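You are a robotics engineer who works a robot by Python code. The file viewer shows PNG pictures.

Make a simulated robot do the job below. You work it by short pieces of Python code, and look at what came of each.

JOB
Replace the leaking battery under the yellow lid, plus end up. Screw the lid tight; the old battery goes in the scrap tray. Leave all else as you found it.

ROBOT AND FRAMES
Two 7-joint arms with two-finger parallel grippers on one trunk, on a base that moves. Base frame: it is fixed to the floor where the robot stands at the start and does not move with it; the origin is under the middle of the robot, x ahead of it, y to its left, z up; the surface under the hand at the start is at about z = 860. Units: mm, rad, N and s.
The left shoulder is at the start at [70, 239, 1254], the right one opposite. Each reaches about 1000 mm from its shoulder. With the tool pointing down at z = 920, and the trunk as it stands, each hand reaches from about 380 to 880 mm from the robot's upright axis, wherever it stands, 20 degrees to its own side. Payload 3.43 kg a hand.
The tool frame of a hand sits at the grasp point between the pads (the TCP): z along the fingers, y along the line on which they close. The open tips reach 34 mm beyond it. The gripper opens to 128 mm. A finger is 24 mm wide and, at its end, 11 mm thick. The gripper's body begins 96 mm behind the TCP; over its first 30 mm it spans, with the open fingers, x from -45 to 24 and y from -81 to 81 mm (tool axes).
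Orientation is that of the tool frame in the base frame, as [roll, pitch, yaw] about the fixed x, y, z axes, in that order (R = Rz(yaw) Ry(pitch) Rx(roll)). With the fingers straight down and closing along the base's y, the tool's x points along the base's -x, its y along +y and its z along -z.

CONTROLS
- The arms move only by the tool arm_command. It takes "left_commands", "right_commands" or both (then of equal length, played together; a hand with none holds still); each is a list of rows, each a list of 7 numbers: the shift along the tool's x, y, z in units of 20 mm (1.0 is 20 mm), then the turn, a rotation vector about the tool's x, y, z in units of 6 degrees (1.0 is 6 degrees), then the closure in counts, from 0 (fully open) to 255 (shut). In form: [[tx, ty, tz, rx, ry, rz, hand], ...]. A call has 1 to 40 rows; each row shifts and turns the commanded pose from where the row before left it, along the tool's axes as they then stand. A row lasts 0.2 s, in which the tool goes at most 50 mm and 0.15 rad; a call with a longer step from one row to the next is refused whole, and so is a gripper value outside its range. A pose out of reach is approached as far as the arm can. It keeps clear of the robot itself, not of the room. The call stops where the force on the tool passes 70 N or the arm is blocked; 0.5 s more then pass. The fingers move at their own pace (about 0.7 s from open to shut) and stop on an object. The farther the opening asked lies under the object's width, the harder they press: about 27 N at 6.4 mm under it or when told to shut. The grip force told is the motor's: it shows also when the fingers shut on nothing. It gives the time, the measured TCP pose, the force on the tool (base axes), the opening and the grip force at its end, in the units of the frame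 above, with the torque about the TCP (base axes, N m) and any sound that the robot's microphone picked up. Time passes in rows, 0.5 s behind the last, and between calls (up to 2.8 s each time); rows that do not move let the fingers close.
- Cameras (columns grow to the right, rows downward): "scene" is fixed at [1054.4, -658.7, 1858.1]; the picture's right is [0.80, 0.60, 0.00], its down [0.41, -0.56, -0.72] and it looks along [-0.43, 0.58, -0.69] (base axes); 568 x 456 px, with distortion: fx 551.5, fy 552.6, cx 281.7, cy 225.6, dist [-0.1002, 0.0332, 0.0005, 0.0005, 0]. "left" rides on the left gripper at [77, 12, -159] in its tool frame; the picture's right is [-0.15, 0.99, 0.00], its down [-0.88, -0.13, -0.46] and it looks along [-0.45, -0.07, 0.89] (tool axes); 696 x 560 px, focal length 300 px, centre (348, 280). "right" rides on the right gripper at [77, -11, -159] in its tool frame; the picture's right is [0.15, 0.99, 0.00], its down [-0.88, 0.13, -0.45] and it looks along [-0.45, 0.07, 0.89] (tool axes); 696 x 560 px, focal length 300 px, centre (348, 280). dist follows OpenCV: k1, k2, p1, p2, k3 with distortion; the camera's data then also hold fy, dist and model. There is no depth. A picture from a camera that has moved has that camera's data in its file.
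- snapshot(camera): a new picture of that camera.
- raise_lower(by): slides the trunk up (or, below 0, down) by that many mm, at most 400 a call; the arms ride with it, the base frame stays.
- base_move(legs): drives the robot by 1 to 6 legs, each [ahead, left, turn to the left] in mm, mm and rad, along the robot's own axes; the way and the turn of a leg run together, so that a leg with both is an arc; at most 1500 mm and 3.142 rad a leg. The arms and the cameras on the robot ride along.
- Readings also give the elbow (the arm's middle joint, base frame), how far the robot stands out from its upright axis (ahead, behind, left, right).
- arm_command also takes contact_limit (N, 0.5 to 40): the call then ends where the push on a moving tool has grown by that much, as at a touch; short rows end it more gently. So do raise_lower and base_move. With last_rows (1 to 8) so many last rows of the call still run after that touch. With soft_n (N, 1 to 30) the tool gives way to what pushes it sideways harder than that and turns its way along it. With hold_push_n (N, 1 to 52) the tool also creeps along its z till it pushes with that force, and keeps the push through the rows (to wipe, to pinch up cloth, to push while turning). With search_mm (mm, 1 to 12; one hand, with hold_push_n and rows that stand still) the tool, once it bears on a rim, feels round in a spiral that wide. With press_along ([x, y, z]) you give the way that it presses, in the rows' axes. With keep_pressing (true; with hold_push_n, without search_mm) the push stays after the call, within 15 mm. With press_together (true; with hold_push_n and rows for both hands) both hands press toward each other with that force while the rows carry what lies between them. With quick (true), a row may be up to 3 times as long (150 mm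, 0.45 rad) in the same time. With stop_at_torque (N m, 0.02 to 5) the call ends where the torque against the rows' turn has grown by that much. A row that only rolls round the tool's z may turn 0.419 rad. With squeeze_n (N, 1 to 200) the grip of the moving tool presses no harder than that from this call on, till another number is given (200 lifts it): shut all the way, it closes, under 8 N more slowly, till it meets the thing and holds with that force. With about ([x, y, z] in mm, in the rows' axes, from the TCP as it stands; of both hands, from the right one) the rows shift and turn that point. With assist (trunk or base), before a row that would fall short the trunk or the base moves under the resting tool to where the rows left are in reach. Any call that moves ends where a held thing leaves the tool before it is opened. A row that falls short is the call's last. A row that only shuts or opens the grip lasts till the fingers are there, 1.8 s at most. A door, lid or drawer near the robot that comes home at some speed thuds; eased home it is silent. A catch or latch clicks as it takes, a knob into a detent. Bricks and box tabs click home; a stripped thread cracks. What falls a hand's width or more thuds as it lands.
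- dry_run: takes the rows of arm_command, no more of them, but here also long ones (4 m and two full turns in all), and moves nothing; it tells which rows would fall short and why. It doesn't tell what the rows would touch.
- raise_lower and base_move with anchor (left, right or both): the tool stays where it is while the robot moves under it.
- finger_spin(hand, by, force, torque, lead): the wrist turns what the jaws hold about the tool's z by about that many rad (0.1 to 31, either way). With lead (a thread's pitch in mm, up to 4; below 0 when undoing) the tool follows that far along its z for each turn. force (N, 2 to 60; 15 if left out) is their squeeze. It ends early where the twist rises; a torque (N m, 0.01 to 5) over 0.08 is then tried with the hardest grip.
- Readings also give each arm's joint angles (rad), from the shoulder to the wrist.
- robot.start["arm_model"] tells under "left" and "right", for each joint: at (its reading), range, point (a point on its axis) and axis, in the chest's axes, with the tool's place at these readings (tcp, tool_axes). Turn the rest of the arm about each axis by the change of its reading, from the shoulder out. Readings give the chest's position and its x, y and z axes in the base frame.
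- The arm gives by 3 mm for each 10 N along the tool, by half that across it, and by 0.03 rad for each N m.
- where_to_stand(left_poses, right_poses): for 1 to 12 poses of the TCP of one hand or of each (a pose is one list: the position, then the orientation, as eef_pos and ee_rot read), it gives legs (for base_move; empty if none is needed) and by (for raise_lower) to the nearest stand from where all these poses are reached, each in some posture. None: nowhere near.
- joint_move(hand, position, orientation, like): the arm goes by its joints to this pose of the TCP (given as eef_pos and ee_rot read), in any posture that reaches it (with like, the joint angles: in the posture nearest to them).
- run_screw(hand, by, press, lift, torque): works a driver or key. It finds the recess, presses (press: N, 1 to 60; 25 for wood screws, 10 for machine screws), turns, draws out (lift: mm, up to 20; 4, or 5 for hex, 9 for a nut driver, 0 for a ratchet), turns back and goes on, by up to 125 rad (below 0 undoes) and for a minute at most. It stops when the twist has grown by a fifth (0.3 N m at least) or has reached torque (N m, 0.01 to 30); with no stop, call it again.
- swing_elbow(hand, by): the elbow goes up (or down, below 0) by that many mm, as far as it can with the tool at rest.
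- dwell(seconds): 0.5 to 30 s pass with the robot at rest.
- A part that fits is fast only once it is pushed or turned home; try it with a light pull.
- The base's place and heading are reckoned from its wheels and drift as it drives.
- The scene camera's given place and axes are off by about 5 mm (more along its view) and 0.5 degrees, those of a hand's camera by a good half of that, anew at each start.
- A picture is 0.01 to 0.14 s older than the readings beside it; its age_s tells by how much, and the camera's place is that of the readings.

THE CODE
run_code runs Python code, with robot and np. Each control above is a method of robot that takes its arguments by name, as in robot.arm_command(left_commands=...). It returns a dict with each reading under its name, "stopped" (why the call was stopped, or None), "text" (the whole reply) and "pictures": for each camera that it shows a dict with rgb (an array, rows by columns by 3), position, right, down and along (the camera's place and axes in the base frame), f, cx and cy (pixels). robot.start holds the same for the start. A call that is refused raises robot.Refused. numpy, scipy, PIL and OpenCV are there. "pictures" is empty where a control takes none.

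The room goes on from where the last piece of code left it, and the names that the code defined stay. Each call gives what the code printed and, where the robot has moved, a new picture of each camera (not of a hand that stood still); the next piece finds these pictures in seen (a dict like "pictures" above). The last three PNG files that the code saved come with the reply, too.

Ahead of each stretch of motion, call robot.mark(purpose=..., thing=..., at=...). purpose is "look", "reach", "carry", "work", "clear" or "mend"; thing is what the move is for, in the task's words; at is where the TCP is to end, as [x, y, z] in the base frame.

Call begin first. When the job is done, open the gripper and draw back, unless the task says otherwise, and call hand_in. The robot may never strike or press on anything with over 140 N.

Request:
begin()

```text
The code runs in /workdir/runs/start0.
time: 0.0
left_eef_pos: [345.5, 108.8, 1148.7]
left_ee_rot: [3.141, -0.001, -3.141]
left_wrist_force: [0.9, -0.1, 0.7]
left_ft_torque: [-0.01, 0.02, 0.01]
left_gripper_width: 127.9
left_grip_force: 0.1
left_joint angles: [2.861, 0.113, -2.545, 2.463, 2.653, -0.557, 0.983]
left_elbow: [216.3, 269.7, 1656.3]
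right_eef_pos: [526.1, -257.9, 1074.1]
right_ee_rot: [3.14, -0.001, -3.141]
right_wrist_force: [-0.1, -0.2, 0.4]
right_ft_torque: [-0.03, 0.0, 0.02]
right_gripper_width: 128.1
right_grip_force: 0.0
right_joint angles: [1.361, 0.845, -1.115, 2.059, -1.557, 1.897, -1.957]
right_elbow: [372.4, -541.3, 1203.5]
trunk travel left (down, up): [-734.0, 206.0]
robot x, y, heading: [-0.7, 2.0, 0.003]
stands out: [578.0, 299.0, 350.0, 622.0]
chest position: [3.3, -1.4, 1253.2]
chest axes: [[1.0, 0.0, -0.0032], [0.0, 1.0, 0.001], [0.0032, -0.001, 1.0]]
at 0 s; pictures: scene, right, left
```

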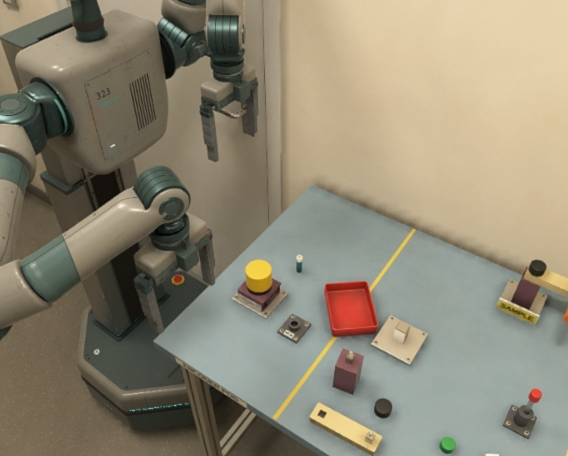

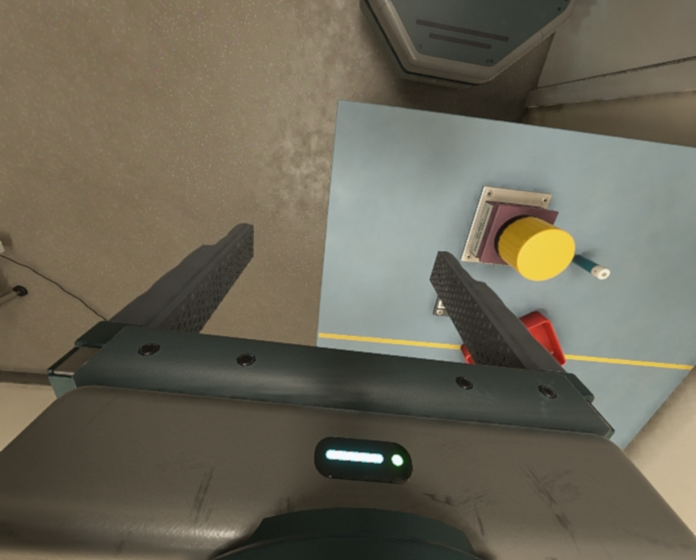

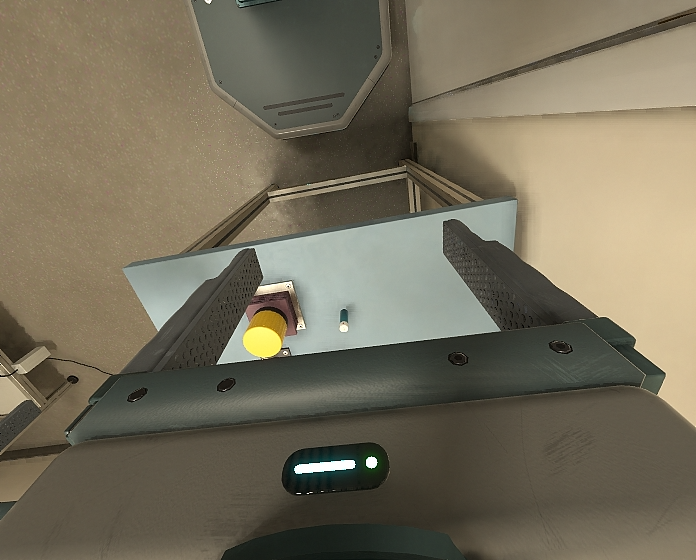

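```python
from PIL import Image
import cv2, json
st=robot.start
print(st.keys())
for k,p in st['pictures'].items():
    print(k,{a:(b if a!='rgb' else b.shape) for a,b in p.items()})
print(st['arm_model'])
def crop(p,box,name,s=5):
    im=Image.fromarray(p['rgb'] if isinstance(p,dict) else p).crop(box)
    im=im.resize((im.width*s,im.height*s),Image.BICUBIC); im.save(name)
P0=st['pictures']
crop(P0['scene'],(215,235,445,400),'a.png',5)
crop(P0['right'],(420,160,640,380),'b.png',5)
crop(P0['left'],(225,260,375,380),'c.png',7)
```

```text
dict_keys(['stopped', 'text', 'time', 'left_eef_pos', 'left_ee_rot', 'left_wrist_force', 'left_ft_torque', 'left_gripper_width', 'left_grip_force', 'left_joint angles', 'left_elbow', 'right_eef_pos', 'right_ee_rot', 'right_wrist_force', 'right_ft_torque', 'right_gripper_width', 'right_grip_force', 'right_joint angles', 'right_elbow', 'trunk travel left (down, up)', 'robot x, y, heading', 'stands out', 'chest position', 'chest axes', 'pictures', 'arm_model'])
scene {'position': array([1054.4, -658.7, 1858.1]), 'right': array([0.8036, 0.5952, 0.    ]), 'down': array([ 0.4129, -0.5575, -0.7202]), 'along': array([-0.4287,  0.5787, -0.6938]), 'f': 551.5, 'cx': 281.7, 'cy': 225.6, 'fy': 552.6, 'dist': array([-0.1002,  0.0332,  0.0005,  0.0005,  0.    ]), 'model': 'radial', 'age_s': 0.046, 'rgb': (456, 568, 3)}
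right {'position': array([ 449.4, -270.1, 1233.2]), 'right': array([-1.446e-01,  9.895e-01,  7.000e-04]), 'down': array([0.8814, 0.1285, 0.4546]), 'along': array([ 0.4497,  0.0663, -0.8907]), 'f': 299.5, 'cx': 348.0, 'cy': 280.0, 'age_s': 0.027, 'rgb': (560, 696, 3)}
left {'position': array([ 268.2,  119.4, 1307.8]), 'right': array([1.477e-01, 9.890e-01, 5.000e-04]), 'down': array([ 0.881 , -0.1317,  0.4544]), 'along': array([ 0.4495, -0.0667, -0.8908]), 'f': 299.5, 'cx': 348.0, 'cy': 280.0, 'age_s': 0.056, 'rgb': (560, 696, 3)}
{'left': {'at': [2.8599, 0.11397, -2.54486, 2.46266, 2.65255, -0.55606, 0.98262], 'range': [[-1.15192, 2.96706], [-0.40143, 2.56563], [-2.56563, 2.56563], [0.03491, 2.51327], [-2.86234, 2.86234], [-2.00713, 2.00713], [-3.00197, 3.00197]], 'point': [[66.0, 164.6, 0.4], [66.0, 240.7, 0.3], [101.1, 255.5, 123.1], [209.6, 271.7, 404.1], [267.9, 212.4, 328.2], [336.0, 111.7, 134.3], [336.4, 111.7, 79.3]], 'axis': [[0.0, -1.0, 0.001], [-0.9614, 0.0003, 0.275], [-0.2732, -0.1147, -0.9551], [0.5144, 0.8215, -0.2458], [-0.2978, 0.44, 0.8472], [-0.8319, -0.5549, -0.0042], [-0.0057, 0.001, 1.0]], 'slides': [False, False, False, False, False, False, False], 'tcp': [337.4, 111.5, -101.7], 'tool_axes': [[-1.0, 0.0, -0.0057], [0.0, 1.0, -0.001], [0.0057, -0.001, -1.0]]}, 'right': {'at': [1.36136, 0.84439, -1.11492, 2.05931, -1.55753, 1.89752, -1.95599], 'range': [[-1.15192, 2.96706], [-0.40143, 2.56563], [-2.56563, 2.56563], [0.03491, 2.51327], [-2.86234, 2.86234], [-2.00713, 2.00713], [-3.00197, 3.00197]], 'point': [[66.0, -162.0, 0.7], [66.0, -238.1, 0.8], [149.5, -334.2, -16.6], [368.9, -539.0, -47.6], [437.3, -456.9, -12.3], [518.4, -256.0, 61.4], [518.8, -256.0, 6.4]], 'axis': [[0.0, -1.0, 0.001], [-0.2048, -0.001, -0.9788], [0.6501, -0.7477, -0.1353], [-0.1383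, -0.2915, 0.9465], [0.3547, 0.8777, 0.3221], [-0.9264, 0.3764, -0.0055], [0.0056, -0.001, -1.0]], 'slides': [False, False, False, False, False, False, False], 'tcp': [519.8, -256.2, -174.6], 'tool_axes': [[-1.0, 0.0007, -0.0056], [0.0007, 1.0, -0.001], [0.0056, -0.001, -1.0]]}}
at 0 s; pictures: a.png, b.png, c.png
```

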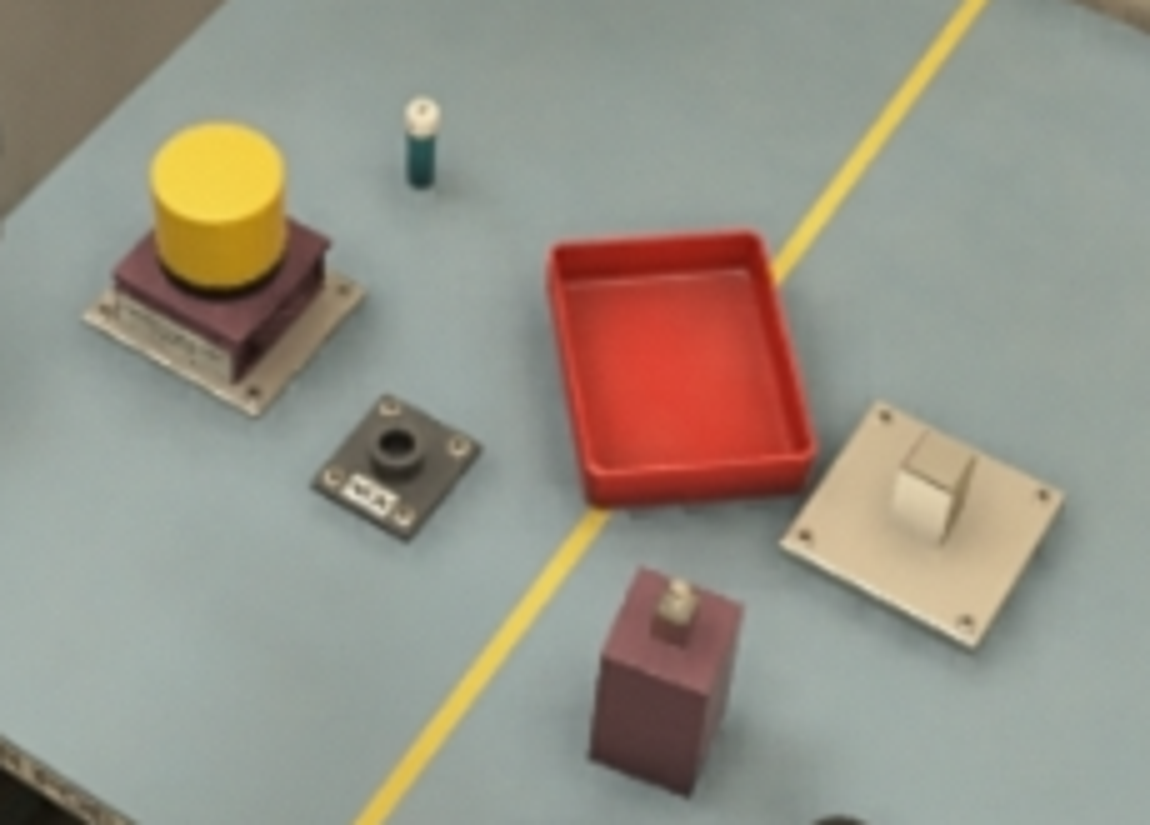

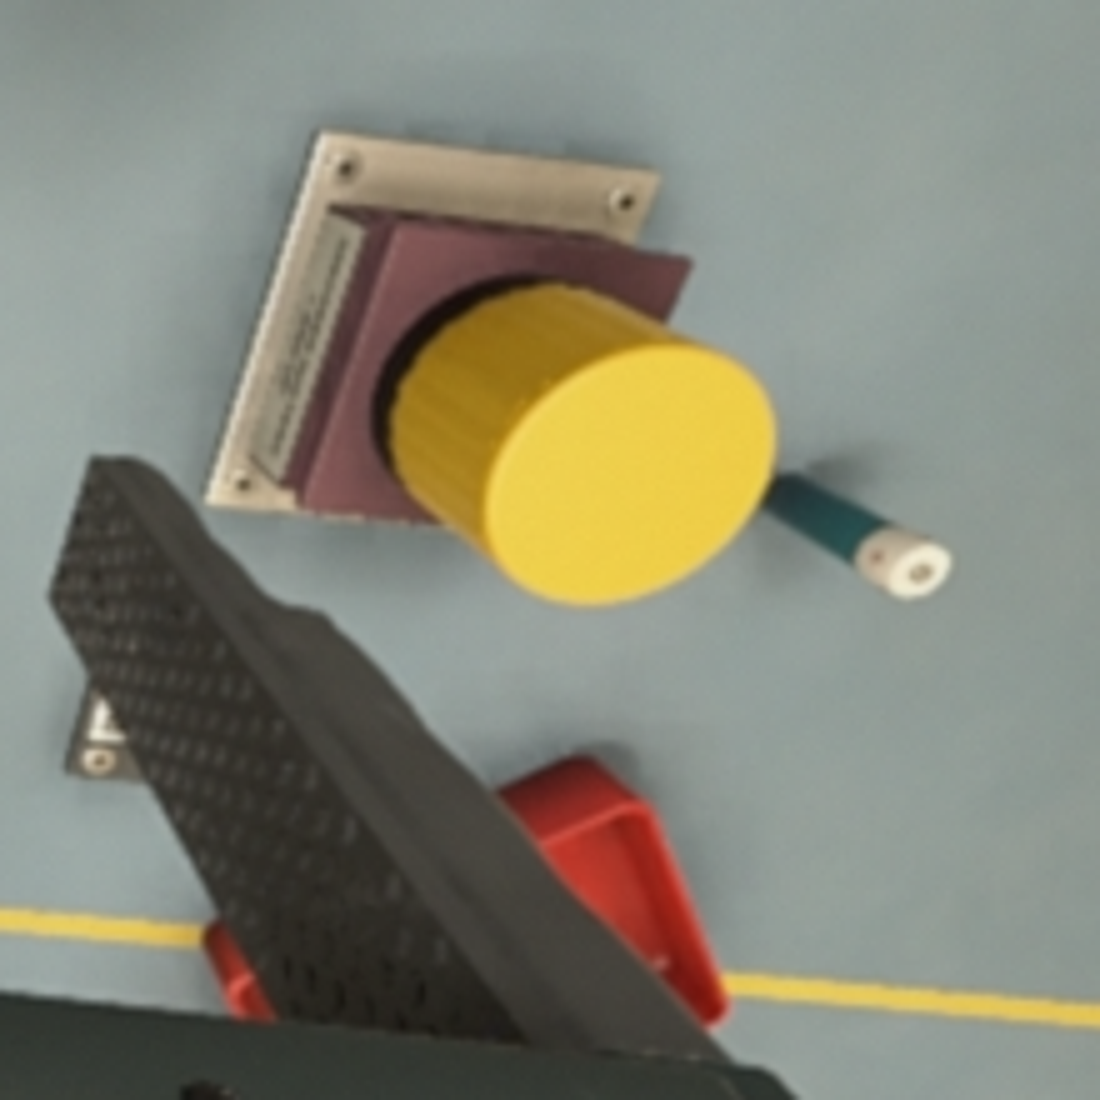

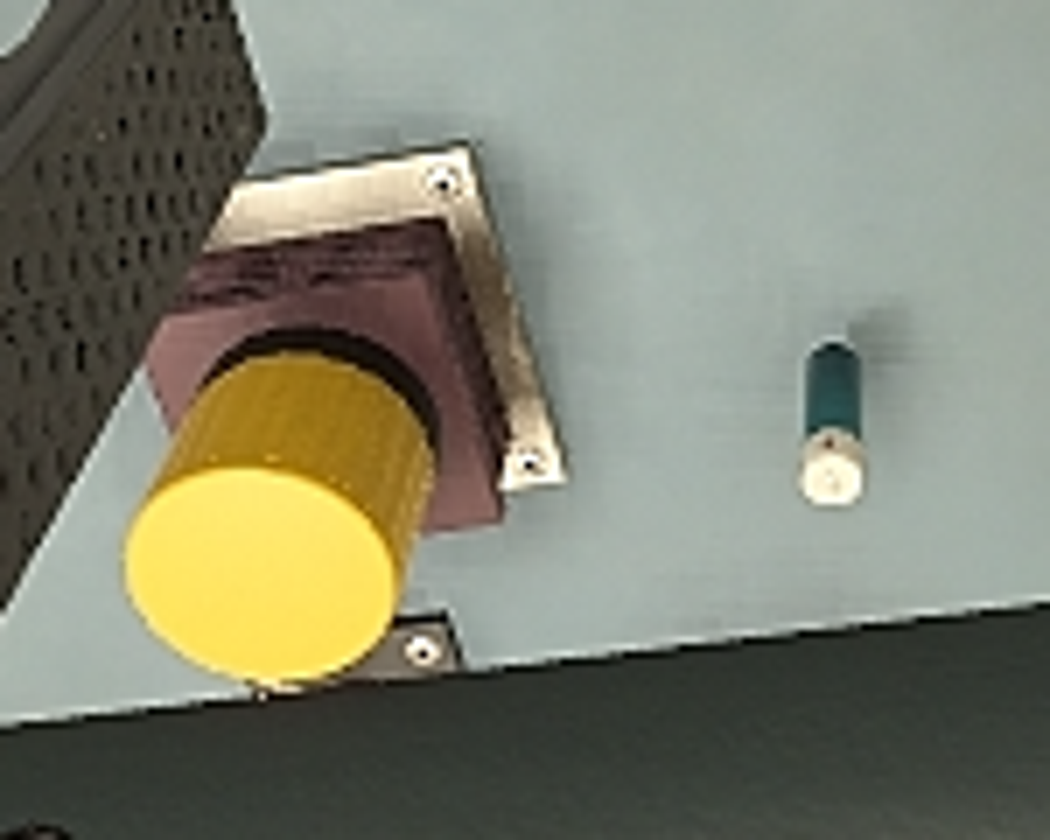

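```python
from scipy.spatial.transform import Rotation as Rot
from scipy.optimize import least_squares
def Kof(p): return np.array([[p['f'],0,p['cx']],[0,p.get('fy',p['f']),p['cy']],[0,0,1.]])
def ray(p,u,v):
    if p.get('dist') is not None:
        x,y=cv2.undistortPoints(np.array([[[u,v]]],float),Kof(p),np.array(p['dist']))[0,0]
    else:
        x,y=(u-p['cx'])/p['f'],(v-p['cy'])/p['f']
    d=np.array(p['right'])*x+np.array(p['down'])*y+np.array(p['along'])
    return np.array(p['position'],float),d/np.linalg.norm(d)
def onz(p,u,v,z):
    o,d=ray(p,u,v); return o+d*(z-o[2])/d[2]
def proj(p,X):
    X=np.atleast_2d(np.array(X,float))-p['position']
    c=np.stack([X@p['right'],X@p['down'],X@p['along']],1)
    if p.get('dist') is not None:
        return cv2.projectPoints(c,np.zeros(3),np.zeros(3),Kof(p),np.array(p['dist']))[0][:,0]
    return np.stack([c[:,0]/c[:,2]*p['f']+p['cx'],c[:,1]/c[:,2]*p['f']+p['cy']],1)
def tri(obs):
    A=np.zeros((3,3));b=np.zeros(3);rs=[]
    for p,u,v in obs:
        o,d=ray(p,u,v);M=np.eye(3)-np.outer(d,d);A+=M;b+=M@o;rs.append((o,M))
    X=np.linalg.solve(A,b)
    return X.round(1),[round(float(np.linalg.norm(M@(X-o))),1) for o,M in rs]
S,R_,L_=P0['scene'],P0['right'],P0['left']
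def s(u,v): return (S,215+u/5-.5,235+v/5-.5)
def r(u,v): return (R_,420+u/5-.5,160+v/5-.5)
def l(u,v): return (L_,225+u/7-.5,260+v/7-.5)
print('lid top',tri([s(218,172),r(632,475),l(260,575)]),tri([r(632,475),l(260,575)]))
print('bat top',tri([s(422,110),r(921,571),l(832,482)]),tri([r(921,571),l(832,482)]))
print('screw -x+y',tri([r(624,201),l(443,183)]))
print('screw +x+y',tri([s(343,289),l(529,464)]))
print('screw +x-y',tri([s(253,392),r(243,484)]))
print('screw -x-y',tri([s(106,310),r(345,167)]))
print('bat bottom', onz(*s(421,180),860), onz(*l(833,360),860))
for q in [(551,245),(757,230),(816,452),(589,472)]: print('tray',onz(*s(*q),885))
print('tray corner',tri([s(553,247),r(645,808)]))
print('socket',onz(*s(397,442),875))
print('table corner',tri([(S,154,341),(R_,339,100),(L_,123,268)]), tri([(S,315,185),(L_,517,199)]))
# multi-snapshot averaging
def avg(cam,n=6):
    ims=[]
    for i in range(n):
        q=robot.snapshot(camera=cam)['pictures'][cam]; ims.append(q['rgb'].astype(float))
    q=dict(q); q['rgb']=np.clip(np.mean(ims,0),0,255).round().astype(np.uint8); return q
Ra=avg('right',4); Sa=avg('scene',4)
crop(Ra,(455,185,515,270),'a.png',12)
crop(Sa,(0,0,568,456),'b.png',2)
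```

```text
lid top (array([534.1, -49.2, 950.4]), [5.7, 4.1, 2.5]) (array([534.9, -52. , 947.1]), [0.5, 0.5])
bat top (array([561.7,  69.6, 903.4]), [6.3, 5.0, 2.1]) (array([563.7,  67.7, 898.4]), [0.2, 0.2])
screw -x+y (array([492.6, -17.4, 856.5]), [1.1, 1.1])
screw +x+y (array([573.2, -10. , 865.1]), [3.9, 3.9])
screw +x-y (array([578.7, -84.2, 865.2]), [5.4, 5.4])
screw -x-y (array([495.6, -86.8, 864.5]), [5.0, 5.0])
bat bottom [563.08353411  73.247964   860.        ] [553.82322038  68.90402978 860.        ]
tray [646.33644318  58.03189894 885.        ]
tray [718.183458  122.1274356 885.       ]
tray [802.37462514  28.81907427 885.        ]
tray [729.00055256 -37.84436895 885.        ]
tray corner (array([649.9,  50.9, 885.1]), [5.4, 5.4])
socket [649.68306148 -67.79974675 875.        ]
table corner (array([ 423.3, -280.6,  854.2]), [4.8, 3.1, 4.1]) (array([406.2, 366.4, 847.1]), [7.3, 7.3])
at 0 s; pictures: a.png, b.png
```

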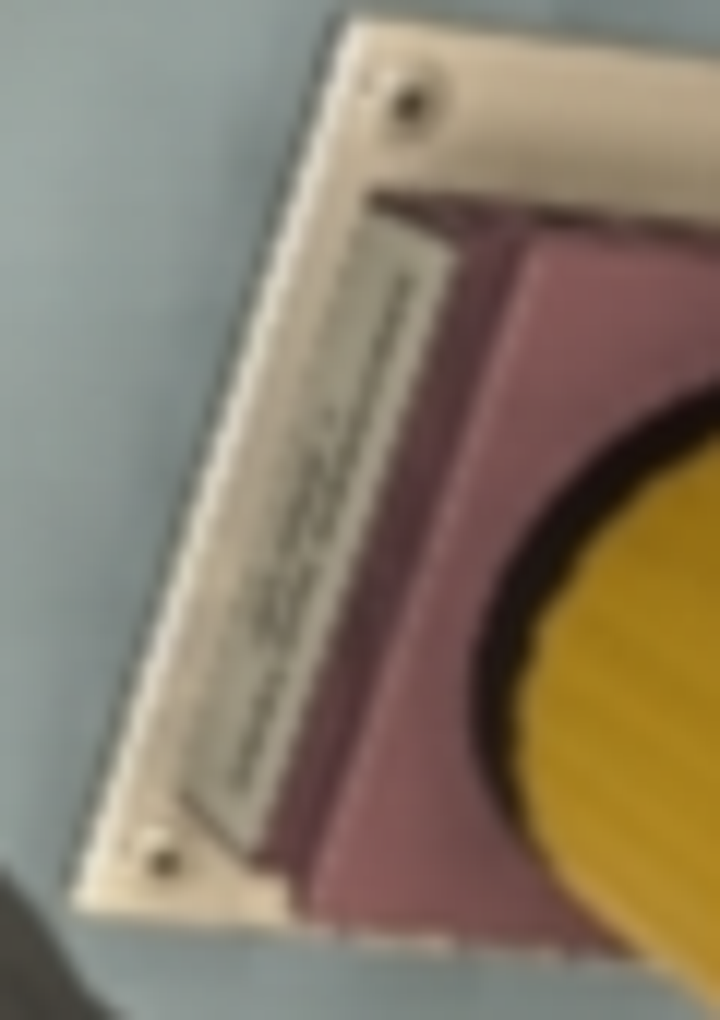

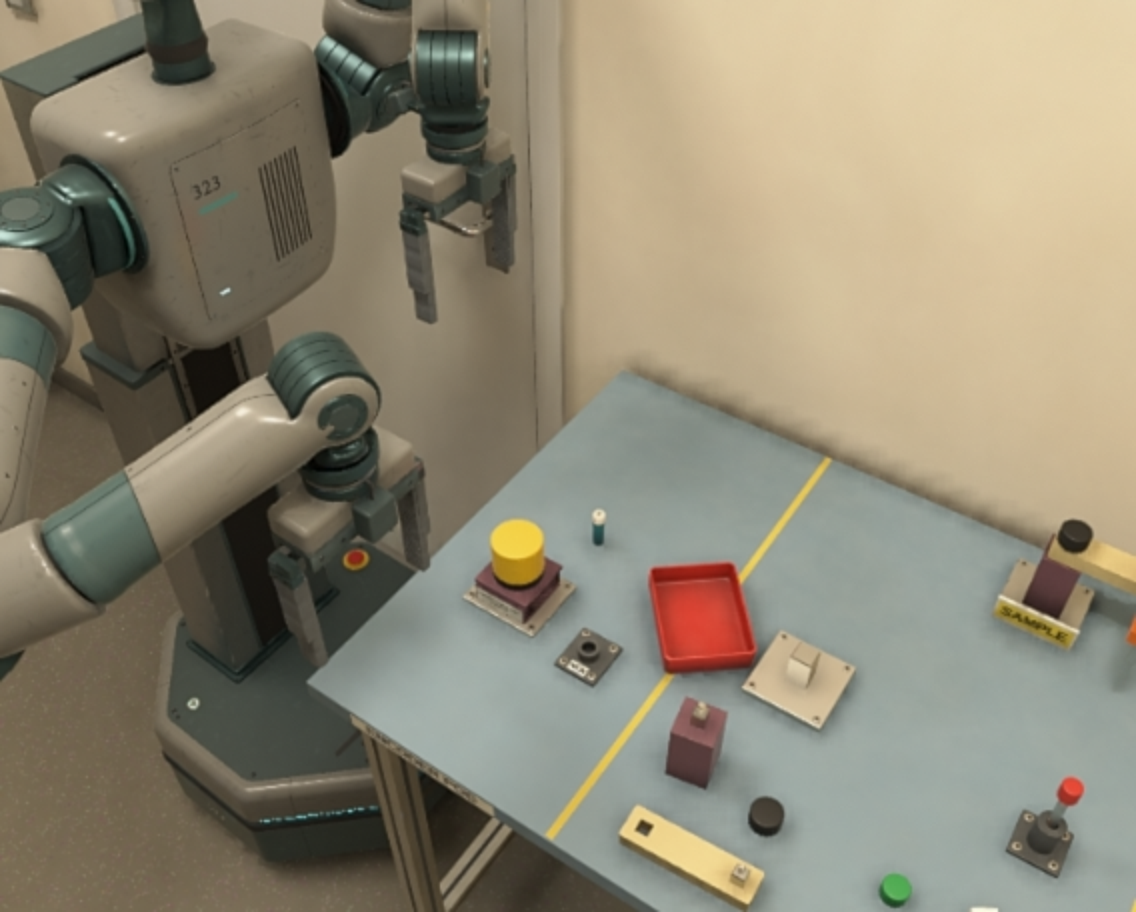

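```python
def topmask(p,box,thr):
    x0,y0,x1,y1=box; sc=6
    im=cv2.resize(p['rgb'][y0:y1,x0:x1],None,fx=sc,fy=sc,interpolation=cv2.INTER_CUBIC).astype(int)
    m=((im[...,0]>thr)&(im[...,0]-im[...,2]>90)).astype(np.uint8)
    m=cv2.morphologyEx(m,cv2.MORPH_OPEN,np.ones((15,15),np.uint8))
    cs,_=cv2.findContours(m,cv2.RETR_EXTERNAL,cv2.CHAIN_APPROX_NONE)
    c=max(cs,key=cv2.contourArea)[:,0].astype(float)
    return (c+.5)/sc-.5+[x0,y0]
def circ(P):
    A=np.c_[2*P[:,0],2*P[:,1],np.ones(len(P))];b=(P[:,:2]**2).sum(1)
    c=np.linalg.lstsq(A,b,rcond=None)[0];r=np.sqrt(c[2]+c[0]**2+c[1]**2)
    return c[:2].round(2),round(r,2),round(np.std(np.linalg.norm(P[:,:2]-c[:2],axis=1)),2)
cR=topmask(Ra,(490,205,585,290),200); cL=topmask(L_,(235,300,295,365),225)
for z in (940,947,954):
    print(z,circ(np.array([onz(R_,*q,z) for q in cR[::5]])),circ(np.array([onz(L_,*q,z) for q in cL[::5]])))
print('box top corner -x+y',tri([r(694,259),l(428,272)]))
print('box top corner -x-y',tri([r(395,223),l(138,325)]))
print('plate corner',tri([r(660,172),l(468,147)]))
def Rm(rot): return Rot.from_euler('xyz',rot).as_matrix()
def down(yaw): return Rot.from_euler('z',yaw).as_matrix()@np.diag([-1.,1,-1])
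last={k:st[k] for k in st if k!='pictures'}
def upd(res):
    for k in res:
        if k!='pictures': last[k]=res[k]
    return res
def pose(h): return np.array(last[h+'_eef_pos'],float),Rm(last[h+'_ee_rot'])
def rows_from(p0,R0,pts):
    rows=[];p=p0.copy();R=R0.copy()
    for q,Q,g in pts:
        t=R.T@(np.array(q)-p)/20; w=Rot.from_matrix(R.T@Q).as_rotvec()/np.radians(6)
        rows.append([*map(float,t),*map(float,w),float(g)]);p=np.array(q,float);R=Q
    return rows
p,R=pose('right')
print(robot.dry_run(right_commands=rows_from(p,R,[([535,-52,1020],down(0),0),([535,-52,947],down(0),0)]))['text'])
p,R=pose('left')
print(robot.dry_run(left_commands=rows_from(p,R,[([535,-52,1020],down(0),0),([535,-52,947],down(0),0),([535,-52,1020],down(0),0),([724,40,980],down(0),0),([724,40,900],down(0),0),([563,68,980],down(0),0),([563,68,920],down(0),0)]))['text'])
```

```text
940 (array([538.68, -46.85]), np.float64(29.26), np.float64(0.15)) (array([540.19, -55.42]), np.float64(28.99), np.float64(0.22))
947 (array([536.55, -52.18]), np.float64(28.56), np.float64(0.15)) (array([535.01, -52.09]), np.float64(28.44), np.float64(0.21))
954 (array([534.41, -57.51]), np.float64(27.86), np.float64(0.14)) (array([529.83, -48.76]), np.float64(27.89), np.float64(0.21))
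box top corner -x+y (array([499.1, -16.9, 888.2]), [1.0, 1.0])
box top corner -x-y (array([502.1, -87.9, 888.2]), [0.0, 0.0])
plate corner (array([485. ,  -9.9, 853.8]), [1.0, 1.0])
every row is in reach
every row is in reach
at 0 s; pictures: scene
```

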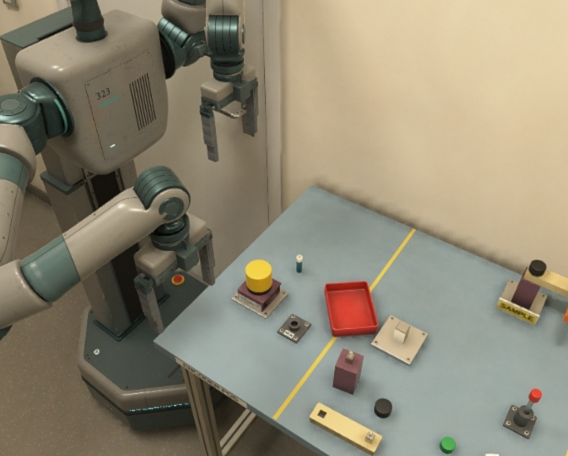

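```python
from scipy.interpolate import CubicSpline, PchipInterpolator
def cnt(w): return float(np.clip(255*(1-w/128),0,255))
grip={'left':0.,'right':0.}
def yaw_of(R): 
    x=-R[:,0]; return np.arctan2(x[1],x[0])
def smooth_path(pts,rad=30):
    pts=[np.array(q,float) for q in pts]; out=[pts[0]]
    for i in range(1,len(pts)-1):
        a,b,c=pts[i-1],pts[i],pts[i+1]
        la,lc=np.linalg.norm(a-b),np.linalg.norm(c-b)
        ra=min(rad,la*(.5 if i>1 else .9));rc=min(rad,lc*(.5 if i<len(pts)-2 else .9))
        A=b+(a-b)/la*ra;C=b+(c-b)/lc*rc
        for t in np.linspace(0,1,12): out.append((1-t)**2*A+2*t*(1-t)*b+t*t*C)
    out.append(pts[-1]);out=np.array(out)
    sl=np.r_[0,np.cumsum(np.linalg.norm(np.diff(out,axis=0),axis=1))]
    return out,sl
def prof(n):
    v=np.minimum(np.minimum(np.arange(1,n+1)-.3,np.arange(n,0,-1)-.5),2.5); return np.cumsum(v)/v.sum()
def plan(h,way,R1=None,g=None,vmax=40,wmax=.14,rad=30,rot_span=(0,1),g_span=(0,1)):
    p0,R0=pose(h); R1=R0 if R1 is None else R1; g0=grip[h]; g=g0 if g is None else g
    out,sl=smooth_path([p0]+list(way),rad); rv=Rot.from_matrix(R0.T@R1).as_rotvec()
    f=lambda u,sp:np.clip((u-sp[0])/(sp[1]-sp[0]),0,1)
    for n in range(1,41):
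        u=prof(n)
        if np.diff(np.r_[0,u]).max()*sl[-1]<=vmax and np.diff(np.r_[0,f(u,rot_span)]).max()*np.linalg.norm(rv)<=wmax: break
    pts=[(np.array([np.interp(x*sl[-1],sl,out[:,k]) for k in range(3)]),R0@Rot.from_rotvec(rv*f(x,rot_span)).as_matrix(),g0+(g-g0)*f(x,g_span)) for x in u]
    return rows_from(p0,R0,pts)
def show(res,hs=('left','right')):
    print('t',res.get('time'),'stopped:',res['stopped'])
    for h in hs:
        print(h,*[f"{k}={res[h+'_'+k]}" for k in ('eef_pos','ee_rot','wrist_force','ft_torque','gripper_width','grip_force','joint angles','elbow')])
    known=('time','left_','right_','trunk travel','robot x','stands out','chest')
    for ln in res['text'].split('\n'):
        if not ln.startswith(known): print('  |',ln)
def run(h,rows,**kw):
    res=upd(robot.arm_command(**{h+'_commands':rows},**kw)); grip[h]=rows[-1][6]; show(res,(h,)); return res
robot.mark(purpose='reach',thing='yellow lid',at=[535.5,-52,947])
res=run('right',plan('right',[[535,-75,1030],[535.5,-52,1003]],down(-np.pi/2),cnt(90)))
R1=res['pictures']['right']
print(res['pictures'].keys())
```

```text
t 4.0 stopped: None
right eef_pos=[536.4, -52.2, 1006.9] ee_rot=[-3.141, -0.003, 1.571] wrist_force=[-0.6, 0.0, -0.1] ft_torque=[-0.01, 0.0, 0.0] gripper_width=90.0 grip_force=0.1 joint angles=[1.407, 0.412, -1.386, 1.918, -1.677, 1.73, -0.087] elbow=[471.0, -381.4, 1195.1]
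  | right joints allow a turn about the tool's z of: [3.142, -2.793]
Traceback (most recent call last):
  File "code4", line 40, in <module>
    R1=res['pictures']['right']
       ~~~~~~~~~~~~~~~^^^^^^^^^
KeyError: 'right'
at 4 s; pictures: scene, right
```

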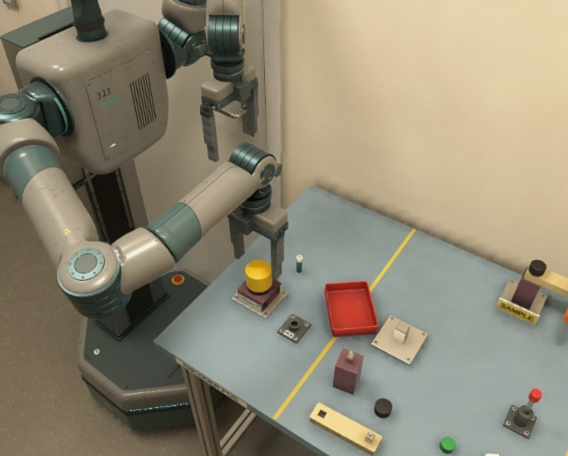

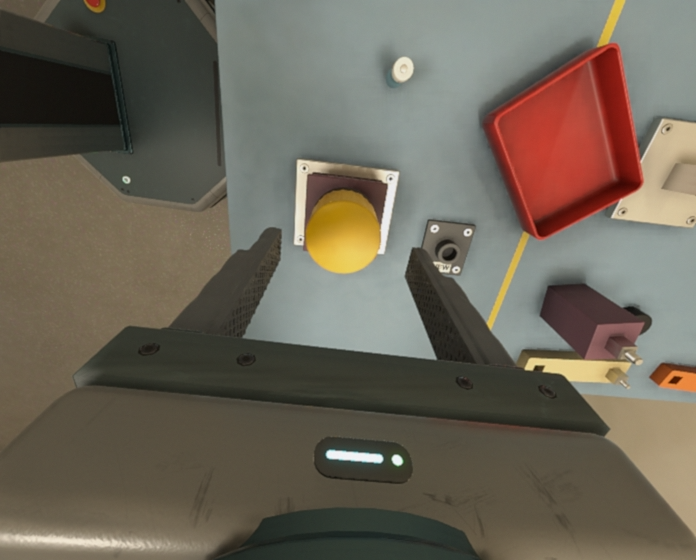

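```python
R1=avg('right',4)
print({k:v for k,v in R1.items() if k!='rgb'})
crop(R1,(260,140,490,300),'a.png',5)
crop(R1,(370,40,430,100),'b.png',12)
```

```text
{'position': array([ 524.4,   23.6, 1165.4]), 'right': array([0.9891, 0.1472, 0.0013]), 'down': array([ 0.1308, -0.8819,  0.453 ]), 'along': array([ 0.0678, -0.4479, -0.8915]), 'f': 299.5, 'cx': 348.0, 'cy': 280.0, 'age_s': 0.027}
at 4 s; pictures: a.png, b.png
```

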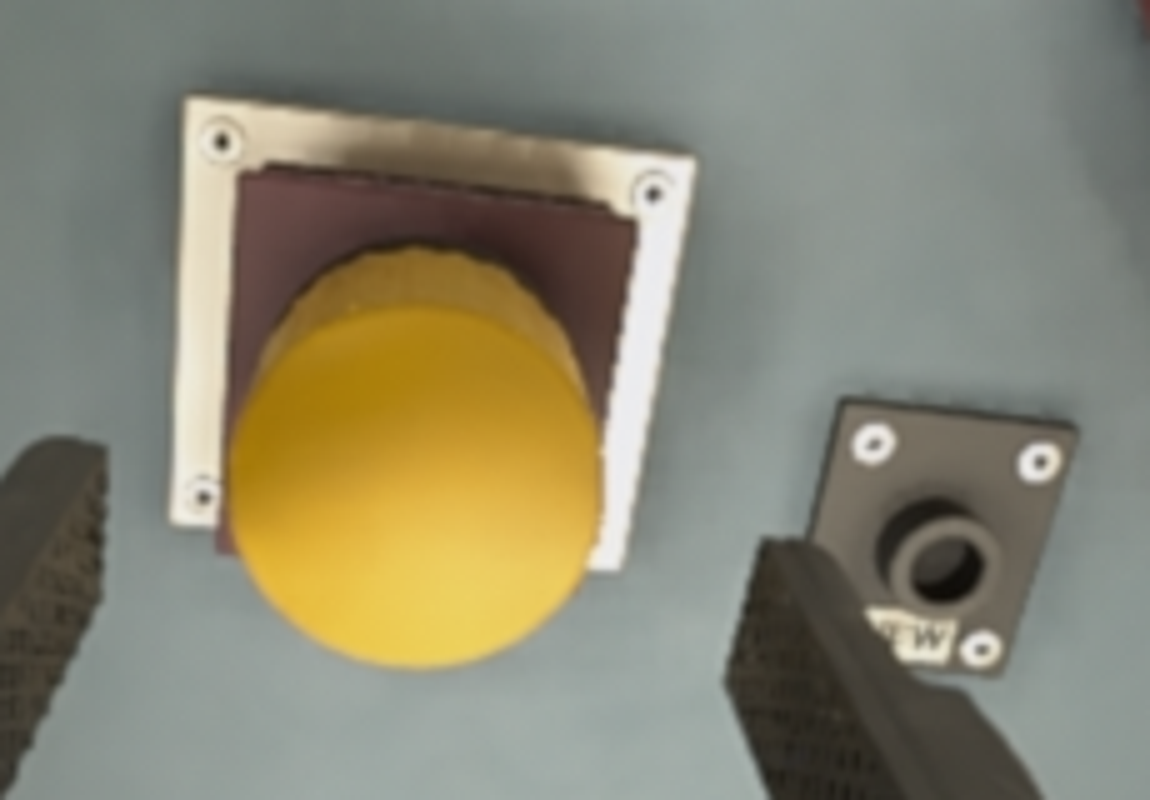

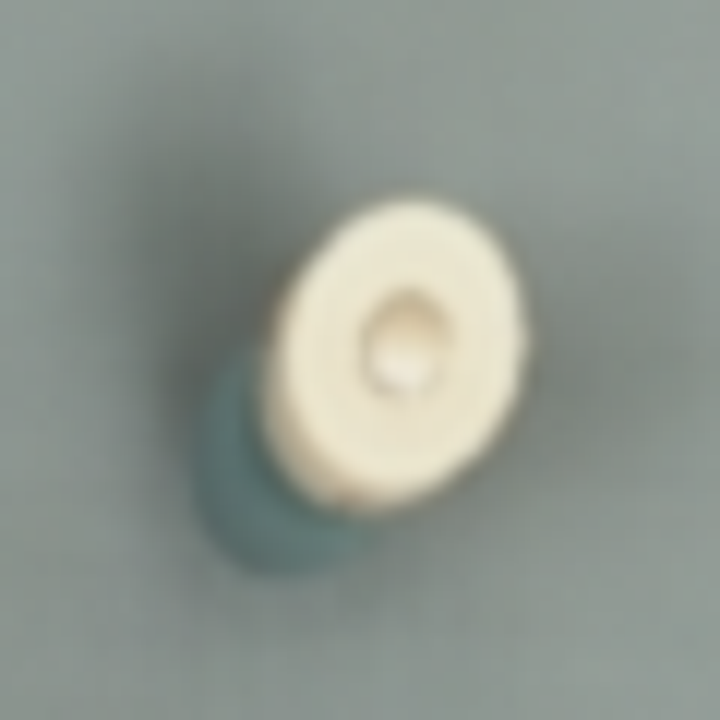

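```python
def r1(u,v): return (R1,260+u/5-.5,140+v/5-.5)
c1=topmask(R1,(295,180,395,285),110)
c1b=c1[(c1[:,1]>232)]
for z in (942,947,952): print(z,circ(np.array([onz(R1,*q,z) for q in c1b[::4]])))
OBS={ 'A':[('right',)+r(624,201),('left',)+l(443,183),('right',)+r1(222,141)],
 'B':[('scene',)+s(343,289),('left',)+l(529,464),('right',)+r1(653,193)],
 'C':[('scene',)+s(253,392),('right',)+r(243,484)],
 'D':[('scene',)+s(106,310),('right',)+r(345,167),('right',)+r1(203,497)],
 'bat':[('scene',)+s(422,109),('right',)+r(921,571),('left',)+l(832,482),('right',R1,370+408/12-.5,40+340/12-.5)],
 'n1':[('scene',)+s(390,406),('left',)+l(423,650),('right',)+r1(874,443)],
 'n2':[('scene',)+s(460,445),('right',)+r1(1040,462)],
 'n3':[('scene',)+s(404,516),('right',)+r1(981,649)],
 'n4':[('scene',)+s(333,476),('right',)+r(98,761)],
}
def cc(p,c,z): 
    xy=circ(np.array([onz(p,*q,z) for q in c[::4]]))[0]; return (p,*proj(p,[*xy,z])[0])
OBS['lid']=[('scene',)+s(218,172),('right',)+cc(R_,cR,947),('left',)+cc(L_,cL,947),('right',)+cc(R1,c1b,947)]
def corr(p,e):
    M=np.stack([p['right'],p['down'],p['along']],1); q=dict(p)
    q['position']=np.array(p['position'])+M@e[:3]; M2=M@Rot.from_rotvec(e[3:6]).as_matrix()
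    q['right'],q['down'],q['along']=M2.T; return q
CAMS=['scene','right','left']
def ba(OBS,extra=None):
    names=list(OBS); X0=np.array([tri([o[1:] for o in OBS[n]])[0] for n in names])
    def f(x):
        E=dict(zip(CAMS,x[:18].reshape(3,6)));X=x[18:].reshape(-1,3);res=[]
        for n,Xi in zip(names,X):
            for c,p,u,v in OBS[n]: res+=list((proj(corr(p,E[c]),Xi)[0]-[u,v])/.4)
        for c in CAMS:
            k=1 if c=='scene' else .55
            res+=list(E[c][:3]/(4*k))+list(E[c][3:]/(.007*k))
        if extra: res+=list(extra(E,dict(zip(names,X))))
        return np.array(res)
    o=least_squares(f,np.r_[np.zeros(18),X0.ravel()],x_scale='jac')
    sd=np.sqrt(np.diag(np.linalg.inv(o.jac.T@o.jac)))
    E=dict(zip(CAMS,o.x[:18].reshape(3,6)));X=dict(zip(names,o.x[18:].reshape(-1,3)))
    print('chi2',2*o.cost,'dof',len(o.fun)-len(o.x))
    for c in CAMS: print(c,E[c][:3].round(1),E[c][3:].round(4))
    for i,n in enumerate(names): print(n,X[n].round(1),sd[18+3*i:21+3*i].round(1),[np.linalg.norm(proj(corr(p,E[c]),X[n])[0]-[u,v]).round(1).item() for c,p,u,v in OBS[n]])
    return E,X
E,X=ba(OBS)
```

```text
942 (array([531.84, -53.59]), np.float64(29.2), np.float64(0.17))
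947 (array([531.68, -51.86]), np.float64(28.55), np.float64(0.16))
952 (array([531.51, -50.14]), np.float64(27.89), np.float64(0.16))
chi2 27.22528360070082 dof 26
scene [ 0.  -0.8  2.1] [-0.0052 -0.0026  0.0044]
right [ 1.4 -0.7 -0.8] [0.0017 0.0057 0.0024]
left [ 0.8 -0.2  0. ] [-0.0016  0.0026 -0.0007]
A [491.  -14.5 859.8] [0.8 0.8 2.7] [0.1, 0.1, 0.1]
B [574.7 -11.6 860.7] [0.6 0.8 2.9] [0.2, 0.2, 0.2]
C [577.  -83.8 860.9] [0.7 1.  3. ] [0.3, 0.2]
D [493.  -86.3 860.5] [0.7 0.7 2.6] [0.4, 0.0, 0.2]
bat [561.5  70.  902. ] [0.8 1.1 2.7] [0.5, 0.4, 0.2, 0.2]
n1 [631.  -53.7 861.4] [0.6 0.7 2.8] [0.1, 0.3, 0.2]
n2 [667.4 -52.6 861. ] [0.7 0.7 2.7] [0.3, 0.1]
n3 [668.9 -96.8 860.2] [0.6 0.6 2.7] [0.3, 0.1]
n4 [ 647.1 -115.   895.9] [0.7 0.8 2.8] [1.2, 0.7]
lid [534.3 -49.4 949. ] [0.6 0.6 2.3] [0.3, 0.2, 0.2, 0.2]
at 4 s; pictures: none, as the robot has not moved
```

```python
del OBS['n4']; OBS['n3'].append(('right',)+r(98,761))
def tool2base(p,R,x): return p+R@np.array(x,float)
pr1,Rr1=pose('right')
for uv in [(107,448),(103,598),(762,540),(725,680)]:
    for cam in (R1,corr(R1,E['right'])):
        q=onz(cam,*r1(*uv)[1:],pr1[2]-34); print((Rr1.T@(q-pr1)).round(1),end=' ')
    print()
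E,X=ba(OBS)
for uv in [(107,448),(103,598),(762,540),(725,680)]:
    q=onz(corr(R1,E['right']),*r1(*uv)[1:],pr1[2]-34); print((Rr1.T@(q-pr1)).round(1))
La=avg('left',4)
im=np.concatenate([La['rgb'][235:295,225:285],La['rgb'][205:265,425:485]],1); crop(im,(0,0,120,60),'a.png',10)
```

```text
[  9.9 -47.   34.1] [ 11.6 -44.6  34.1] 
[-11.8 -46.5  34. ] [-10.1 -44.1  34. ] 
[10.  42.2 34. ] [11.6 44.7 34. ] 
[-11.5  42.1  33.9] [-10.   44.6  33.9] 
chi2 9.514312949257395 dof 27
scene [-1.1  1.  -0. ] [-0.004  -0.0016  0.0071]
right [ 1.8 -0.4 -0.6] [0.0003 0.0051 0.0003]
left [0.4 0.4 0.4] [-0.0016  0.002  -0.0011]
A [491.2 -15.2 860.6] [0.8 0.8 2.7] [0.2, 0.1, 0.1]
B [574.9 -12.3 861. ] [0.6 0.7 2.8] [0.2, 0.2, 0.2]
C [577.2 -84.3 861.8] [0.7 1.  3. ] [0.0, 0.0]
D [493.4 -86.9 861.5] [0.7 0.7 2.6] [0.3, 0.1, 0.2]
bat [561.6  69.2 902.7] [0.8 1.  2.7] [0.3, 0.3, 0.2, 0.2]
n1 [631.3 -54.4 861.5] [0.6 0.6 2.8] [0.1, 0.2, 0.2]
n2 [667.7 -53.3 860.8] [0.7 0.7 2.7] [0.2, 0.1]
n3 [669.1 -97.4 860.4] [0.5 0.5 2.6] [0.1, 0.1, 0.1]
lid [534.5 -49.9 949.6] [0.6 0.6 2.3] [0.1, 0.1, 0.2, 0.1]
[ 10.9 -44.3  34.1]
[-10.8 -43.8  34. ]
[11.  45.1 34. ]
[-10.6  45.1  33.9]
at 4 s; pictures: a.png
```

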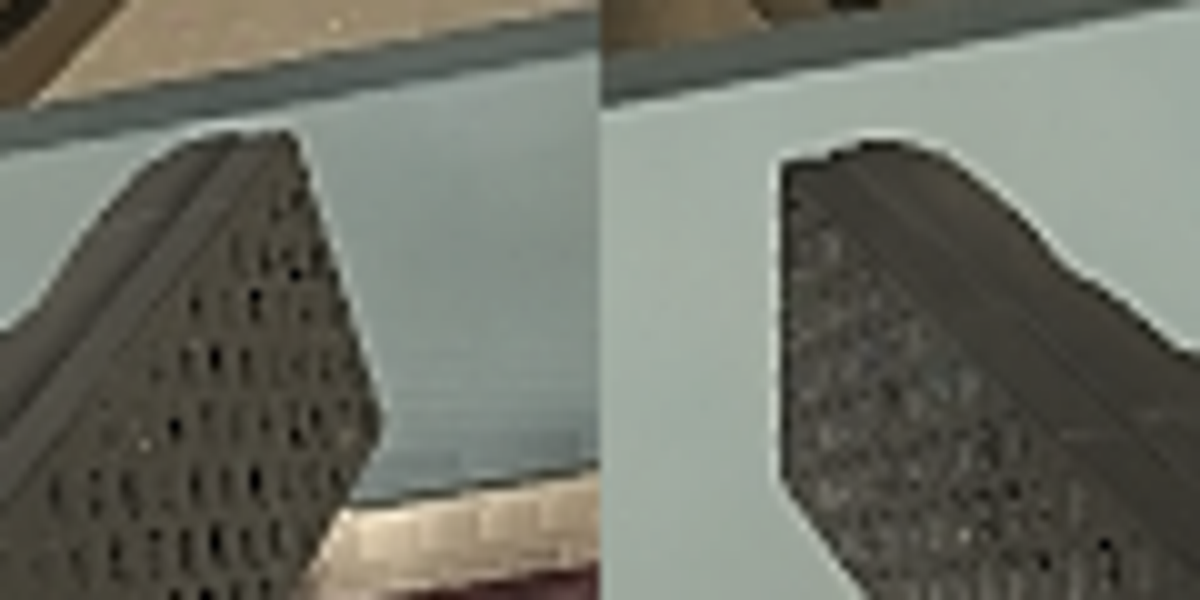

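```python
LID=np.array([534.2,-49.9])
robot.mark(purpose='reach',thing='yellow lid',at=[*LID,947])
res=run('right',plan('right',[[*LID,947]],down(-np.pi/2),cnt(70),vmax=20))
R2=avg('right',3)
crop(R2,(240,190,460,360),'a.png',5)
```

```text
t 5.5 stopped: None
right eef_pos=[531.6, -48.3, 944.0] ee_rot=[3.141, 0.004, 1.571] wrist_force=[0.4, 0.9, 0.1] ft_torque=[-0.01, -0.04, 0.01] gripper_width=71.0 grip_force=0.1 joint angles=[1.332, 0.408, -1.461, 1.906, -1.778, 1.658, -0.094] elbow=[466.9, -382.7, 1160.8]
  | right joints allow a turn about the tool's z of: [3.142, -2.793]
at 5 s; pictures: scene, right, a.png
```

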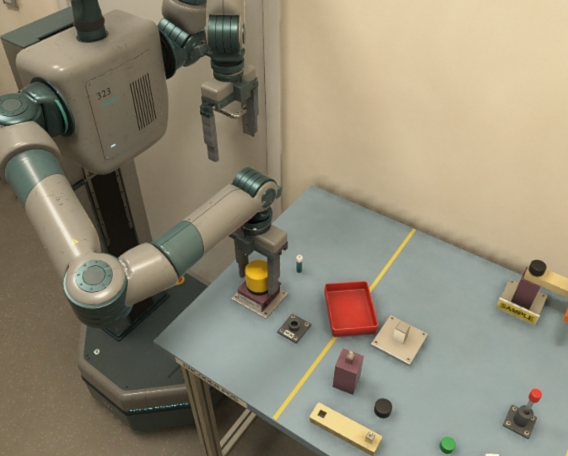

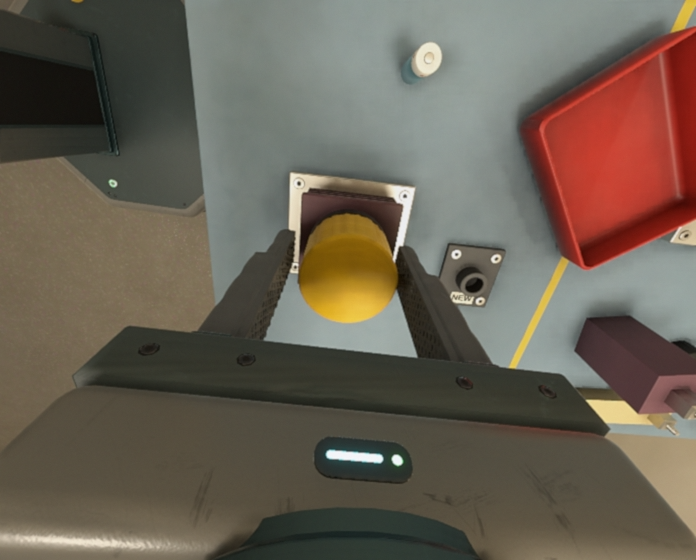

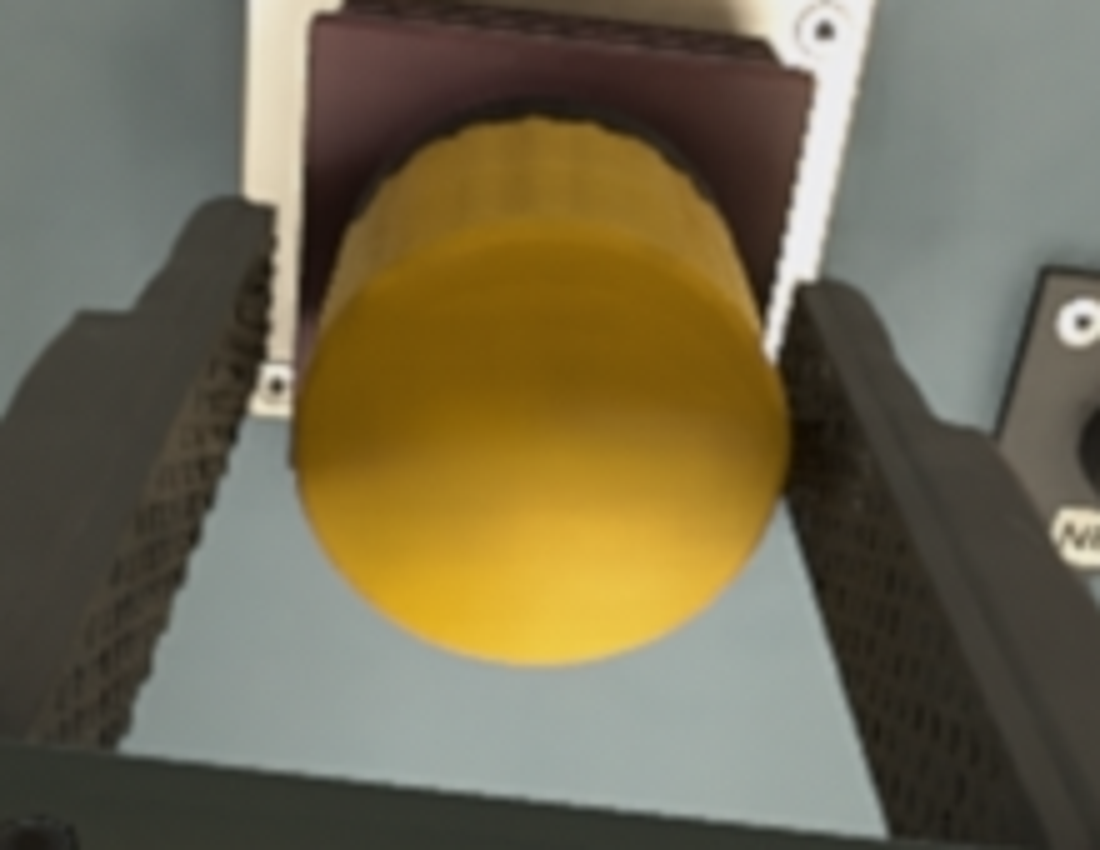

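```python
sn=robot.snapshot(camera='right'); print(sn['text'])
print(R2['position'],sn['pictures']['right']['position'])
c2=topmask(R2,(295,225,405,330),100)
c2b=c2[(c2[:,1]>272)]
OBS['lid'].append(('right',)+cc(R2,c2b,947))
def r2(u,v): return (R2,240+u/5-.5,190+v/5-.5)
OBS['B'].append(('right',)+r2(824,30)); OBS['D'].append(('right',)+r2(277,386)); OBS['n1'].append(('right',)+r2(1083,322))
E,X=ba(OBS)
for z in (945,950): print(circ(np.array([onz(corr(R2,E['right']),*q,z) for q in c2b[::4]])))
for z in (895,900,905,910): print(z,onz(corr(R2,E['right']),*r2(540,116)[1:],z),onz(corr(R2,E['right']),*r2(540,97)[1:],z))
```

```text
taken
[ 520.7   29.4 1102.3] [ 520.7   29.4 1102.3]
chi2 16.09406681531948 dof 35
scene [-1.3  1.2 -0.8] [-0.0042 -0.0012  0.0074]
right [ 1.1 -0.4 -0.3] [0.003  0.0064 0.0024]
left [0.5 0.  0.2] [-0.0007  0.003  -0.001 ]
A [490.9 -14.6 859.7] [0.7 0.7 2.4] [0.1, 0.1, 0.1]
B [575.  -11.6 859.6] [0.6 0.7 2.5] [0.3, 0.3, 0.2, 0.3]
C [577.1 -83.9 860.3] [0.7 1.  2.7] [0.0, 0.0]
D [493.1 -86.3 860. ] [0.6 0.6 2.3] [0.3, 0.1, 0.4, 0.2]
bat [561.5  69.8 901.7] [0.8 0.9 2.3] [0.2, 0.2, 0.2, 0.1]
n1 [631.4 -53.8 860. ] [0.6 0.6 2.4] [0.2, 0.3, 0.3, 0.4]
n2 [667.8 -53.1 859.7] [0.7 0.6 2.5] [0.2, 0.1]
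n3 [669.1 -97.3 859. ] [0.5 0.5 2.4] [0.1, 0.1, 0.1]
lid [534.4 -49.7 948.7] [0.6 0.6 2.1] [0.1, 0.1, 0.3, 0.4, 0.2]
(array([534.84, -51.53]), np.float64(28.2), np.float64(0.12))
(array([534.42, -48.94]), np.float64(27.3), np.float64(0.12))
895 [530.79316033 -22.71889132 895.        ] [530.4000163  -20.09168089 895.        ]
900 [530.57414411 -21.44781694 900.        ] [530.1904773  -18.88393871 900.        ]
905 [530.35512789 -20.17674257 905.        ] [529.98093831 -17.67619653 905.        ]
910 [530.13611167 -18.9056682  910.        ] [529.77139932 -16.46845435 910.        ]
at 5 s; pictures: none, as the robot has not moved
```

```python
p,R=pose('right')
robot.mark(purpose='reach',thing='yellow lid',at=[534.2,-49.7,944])
res=run('right',rows_from(p,R,[(p+[1.2,-.5,0],R,cnt(66)),(p+[2.0,-.8,0],R,cnt(62))]))
p,R=pose('right')
if np.linalg.norm(p[:2]-[534.4,-49.7])<1.6:
    robot.mark(purpose='work',thing='yellow lid',at=[534.2,-49.7,948])
    res=upd(robot.finger_spin(hand='right',by=-9.0,force=25,torque=1.5,lead=-3)); show(res,('right',))
```

```text
t 6.2 stopped: None
right eef_pos=[535.7, -50.8, 944.8] ee_rot=[-3.141, 0.004, 1.571] wrist_force=[0.6, 0.2, -0.3] ft_torque=[-0.03, -0.02, -0.02] gripper_width=61.8 grip_force=0.0 joint angles=[1.333, 0.41, -1.461, 1.899, -1.775, 1.656, -0.103] elbow=[463.7, -378.9, 1159.8]
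  | right joints allow a turn about the tool's z of: [3.142, -2.793]
at 6 s; pictures: scene, right
```

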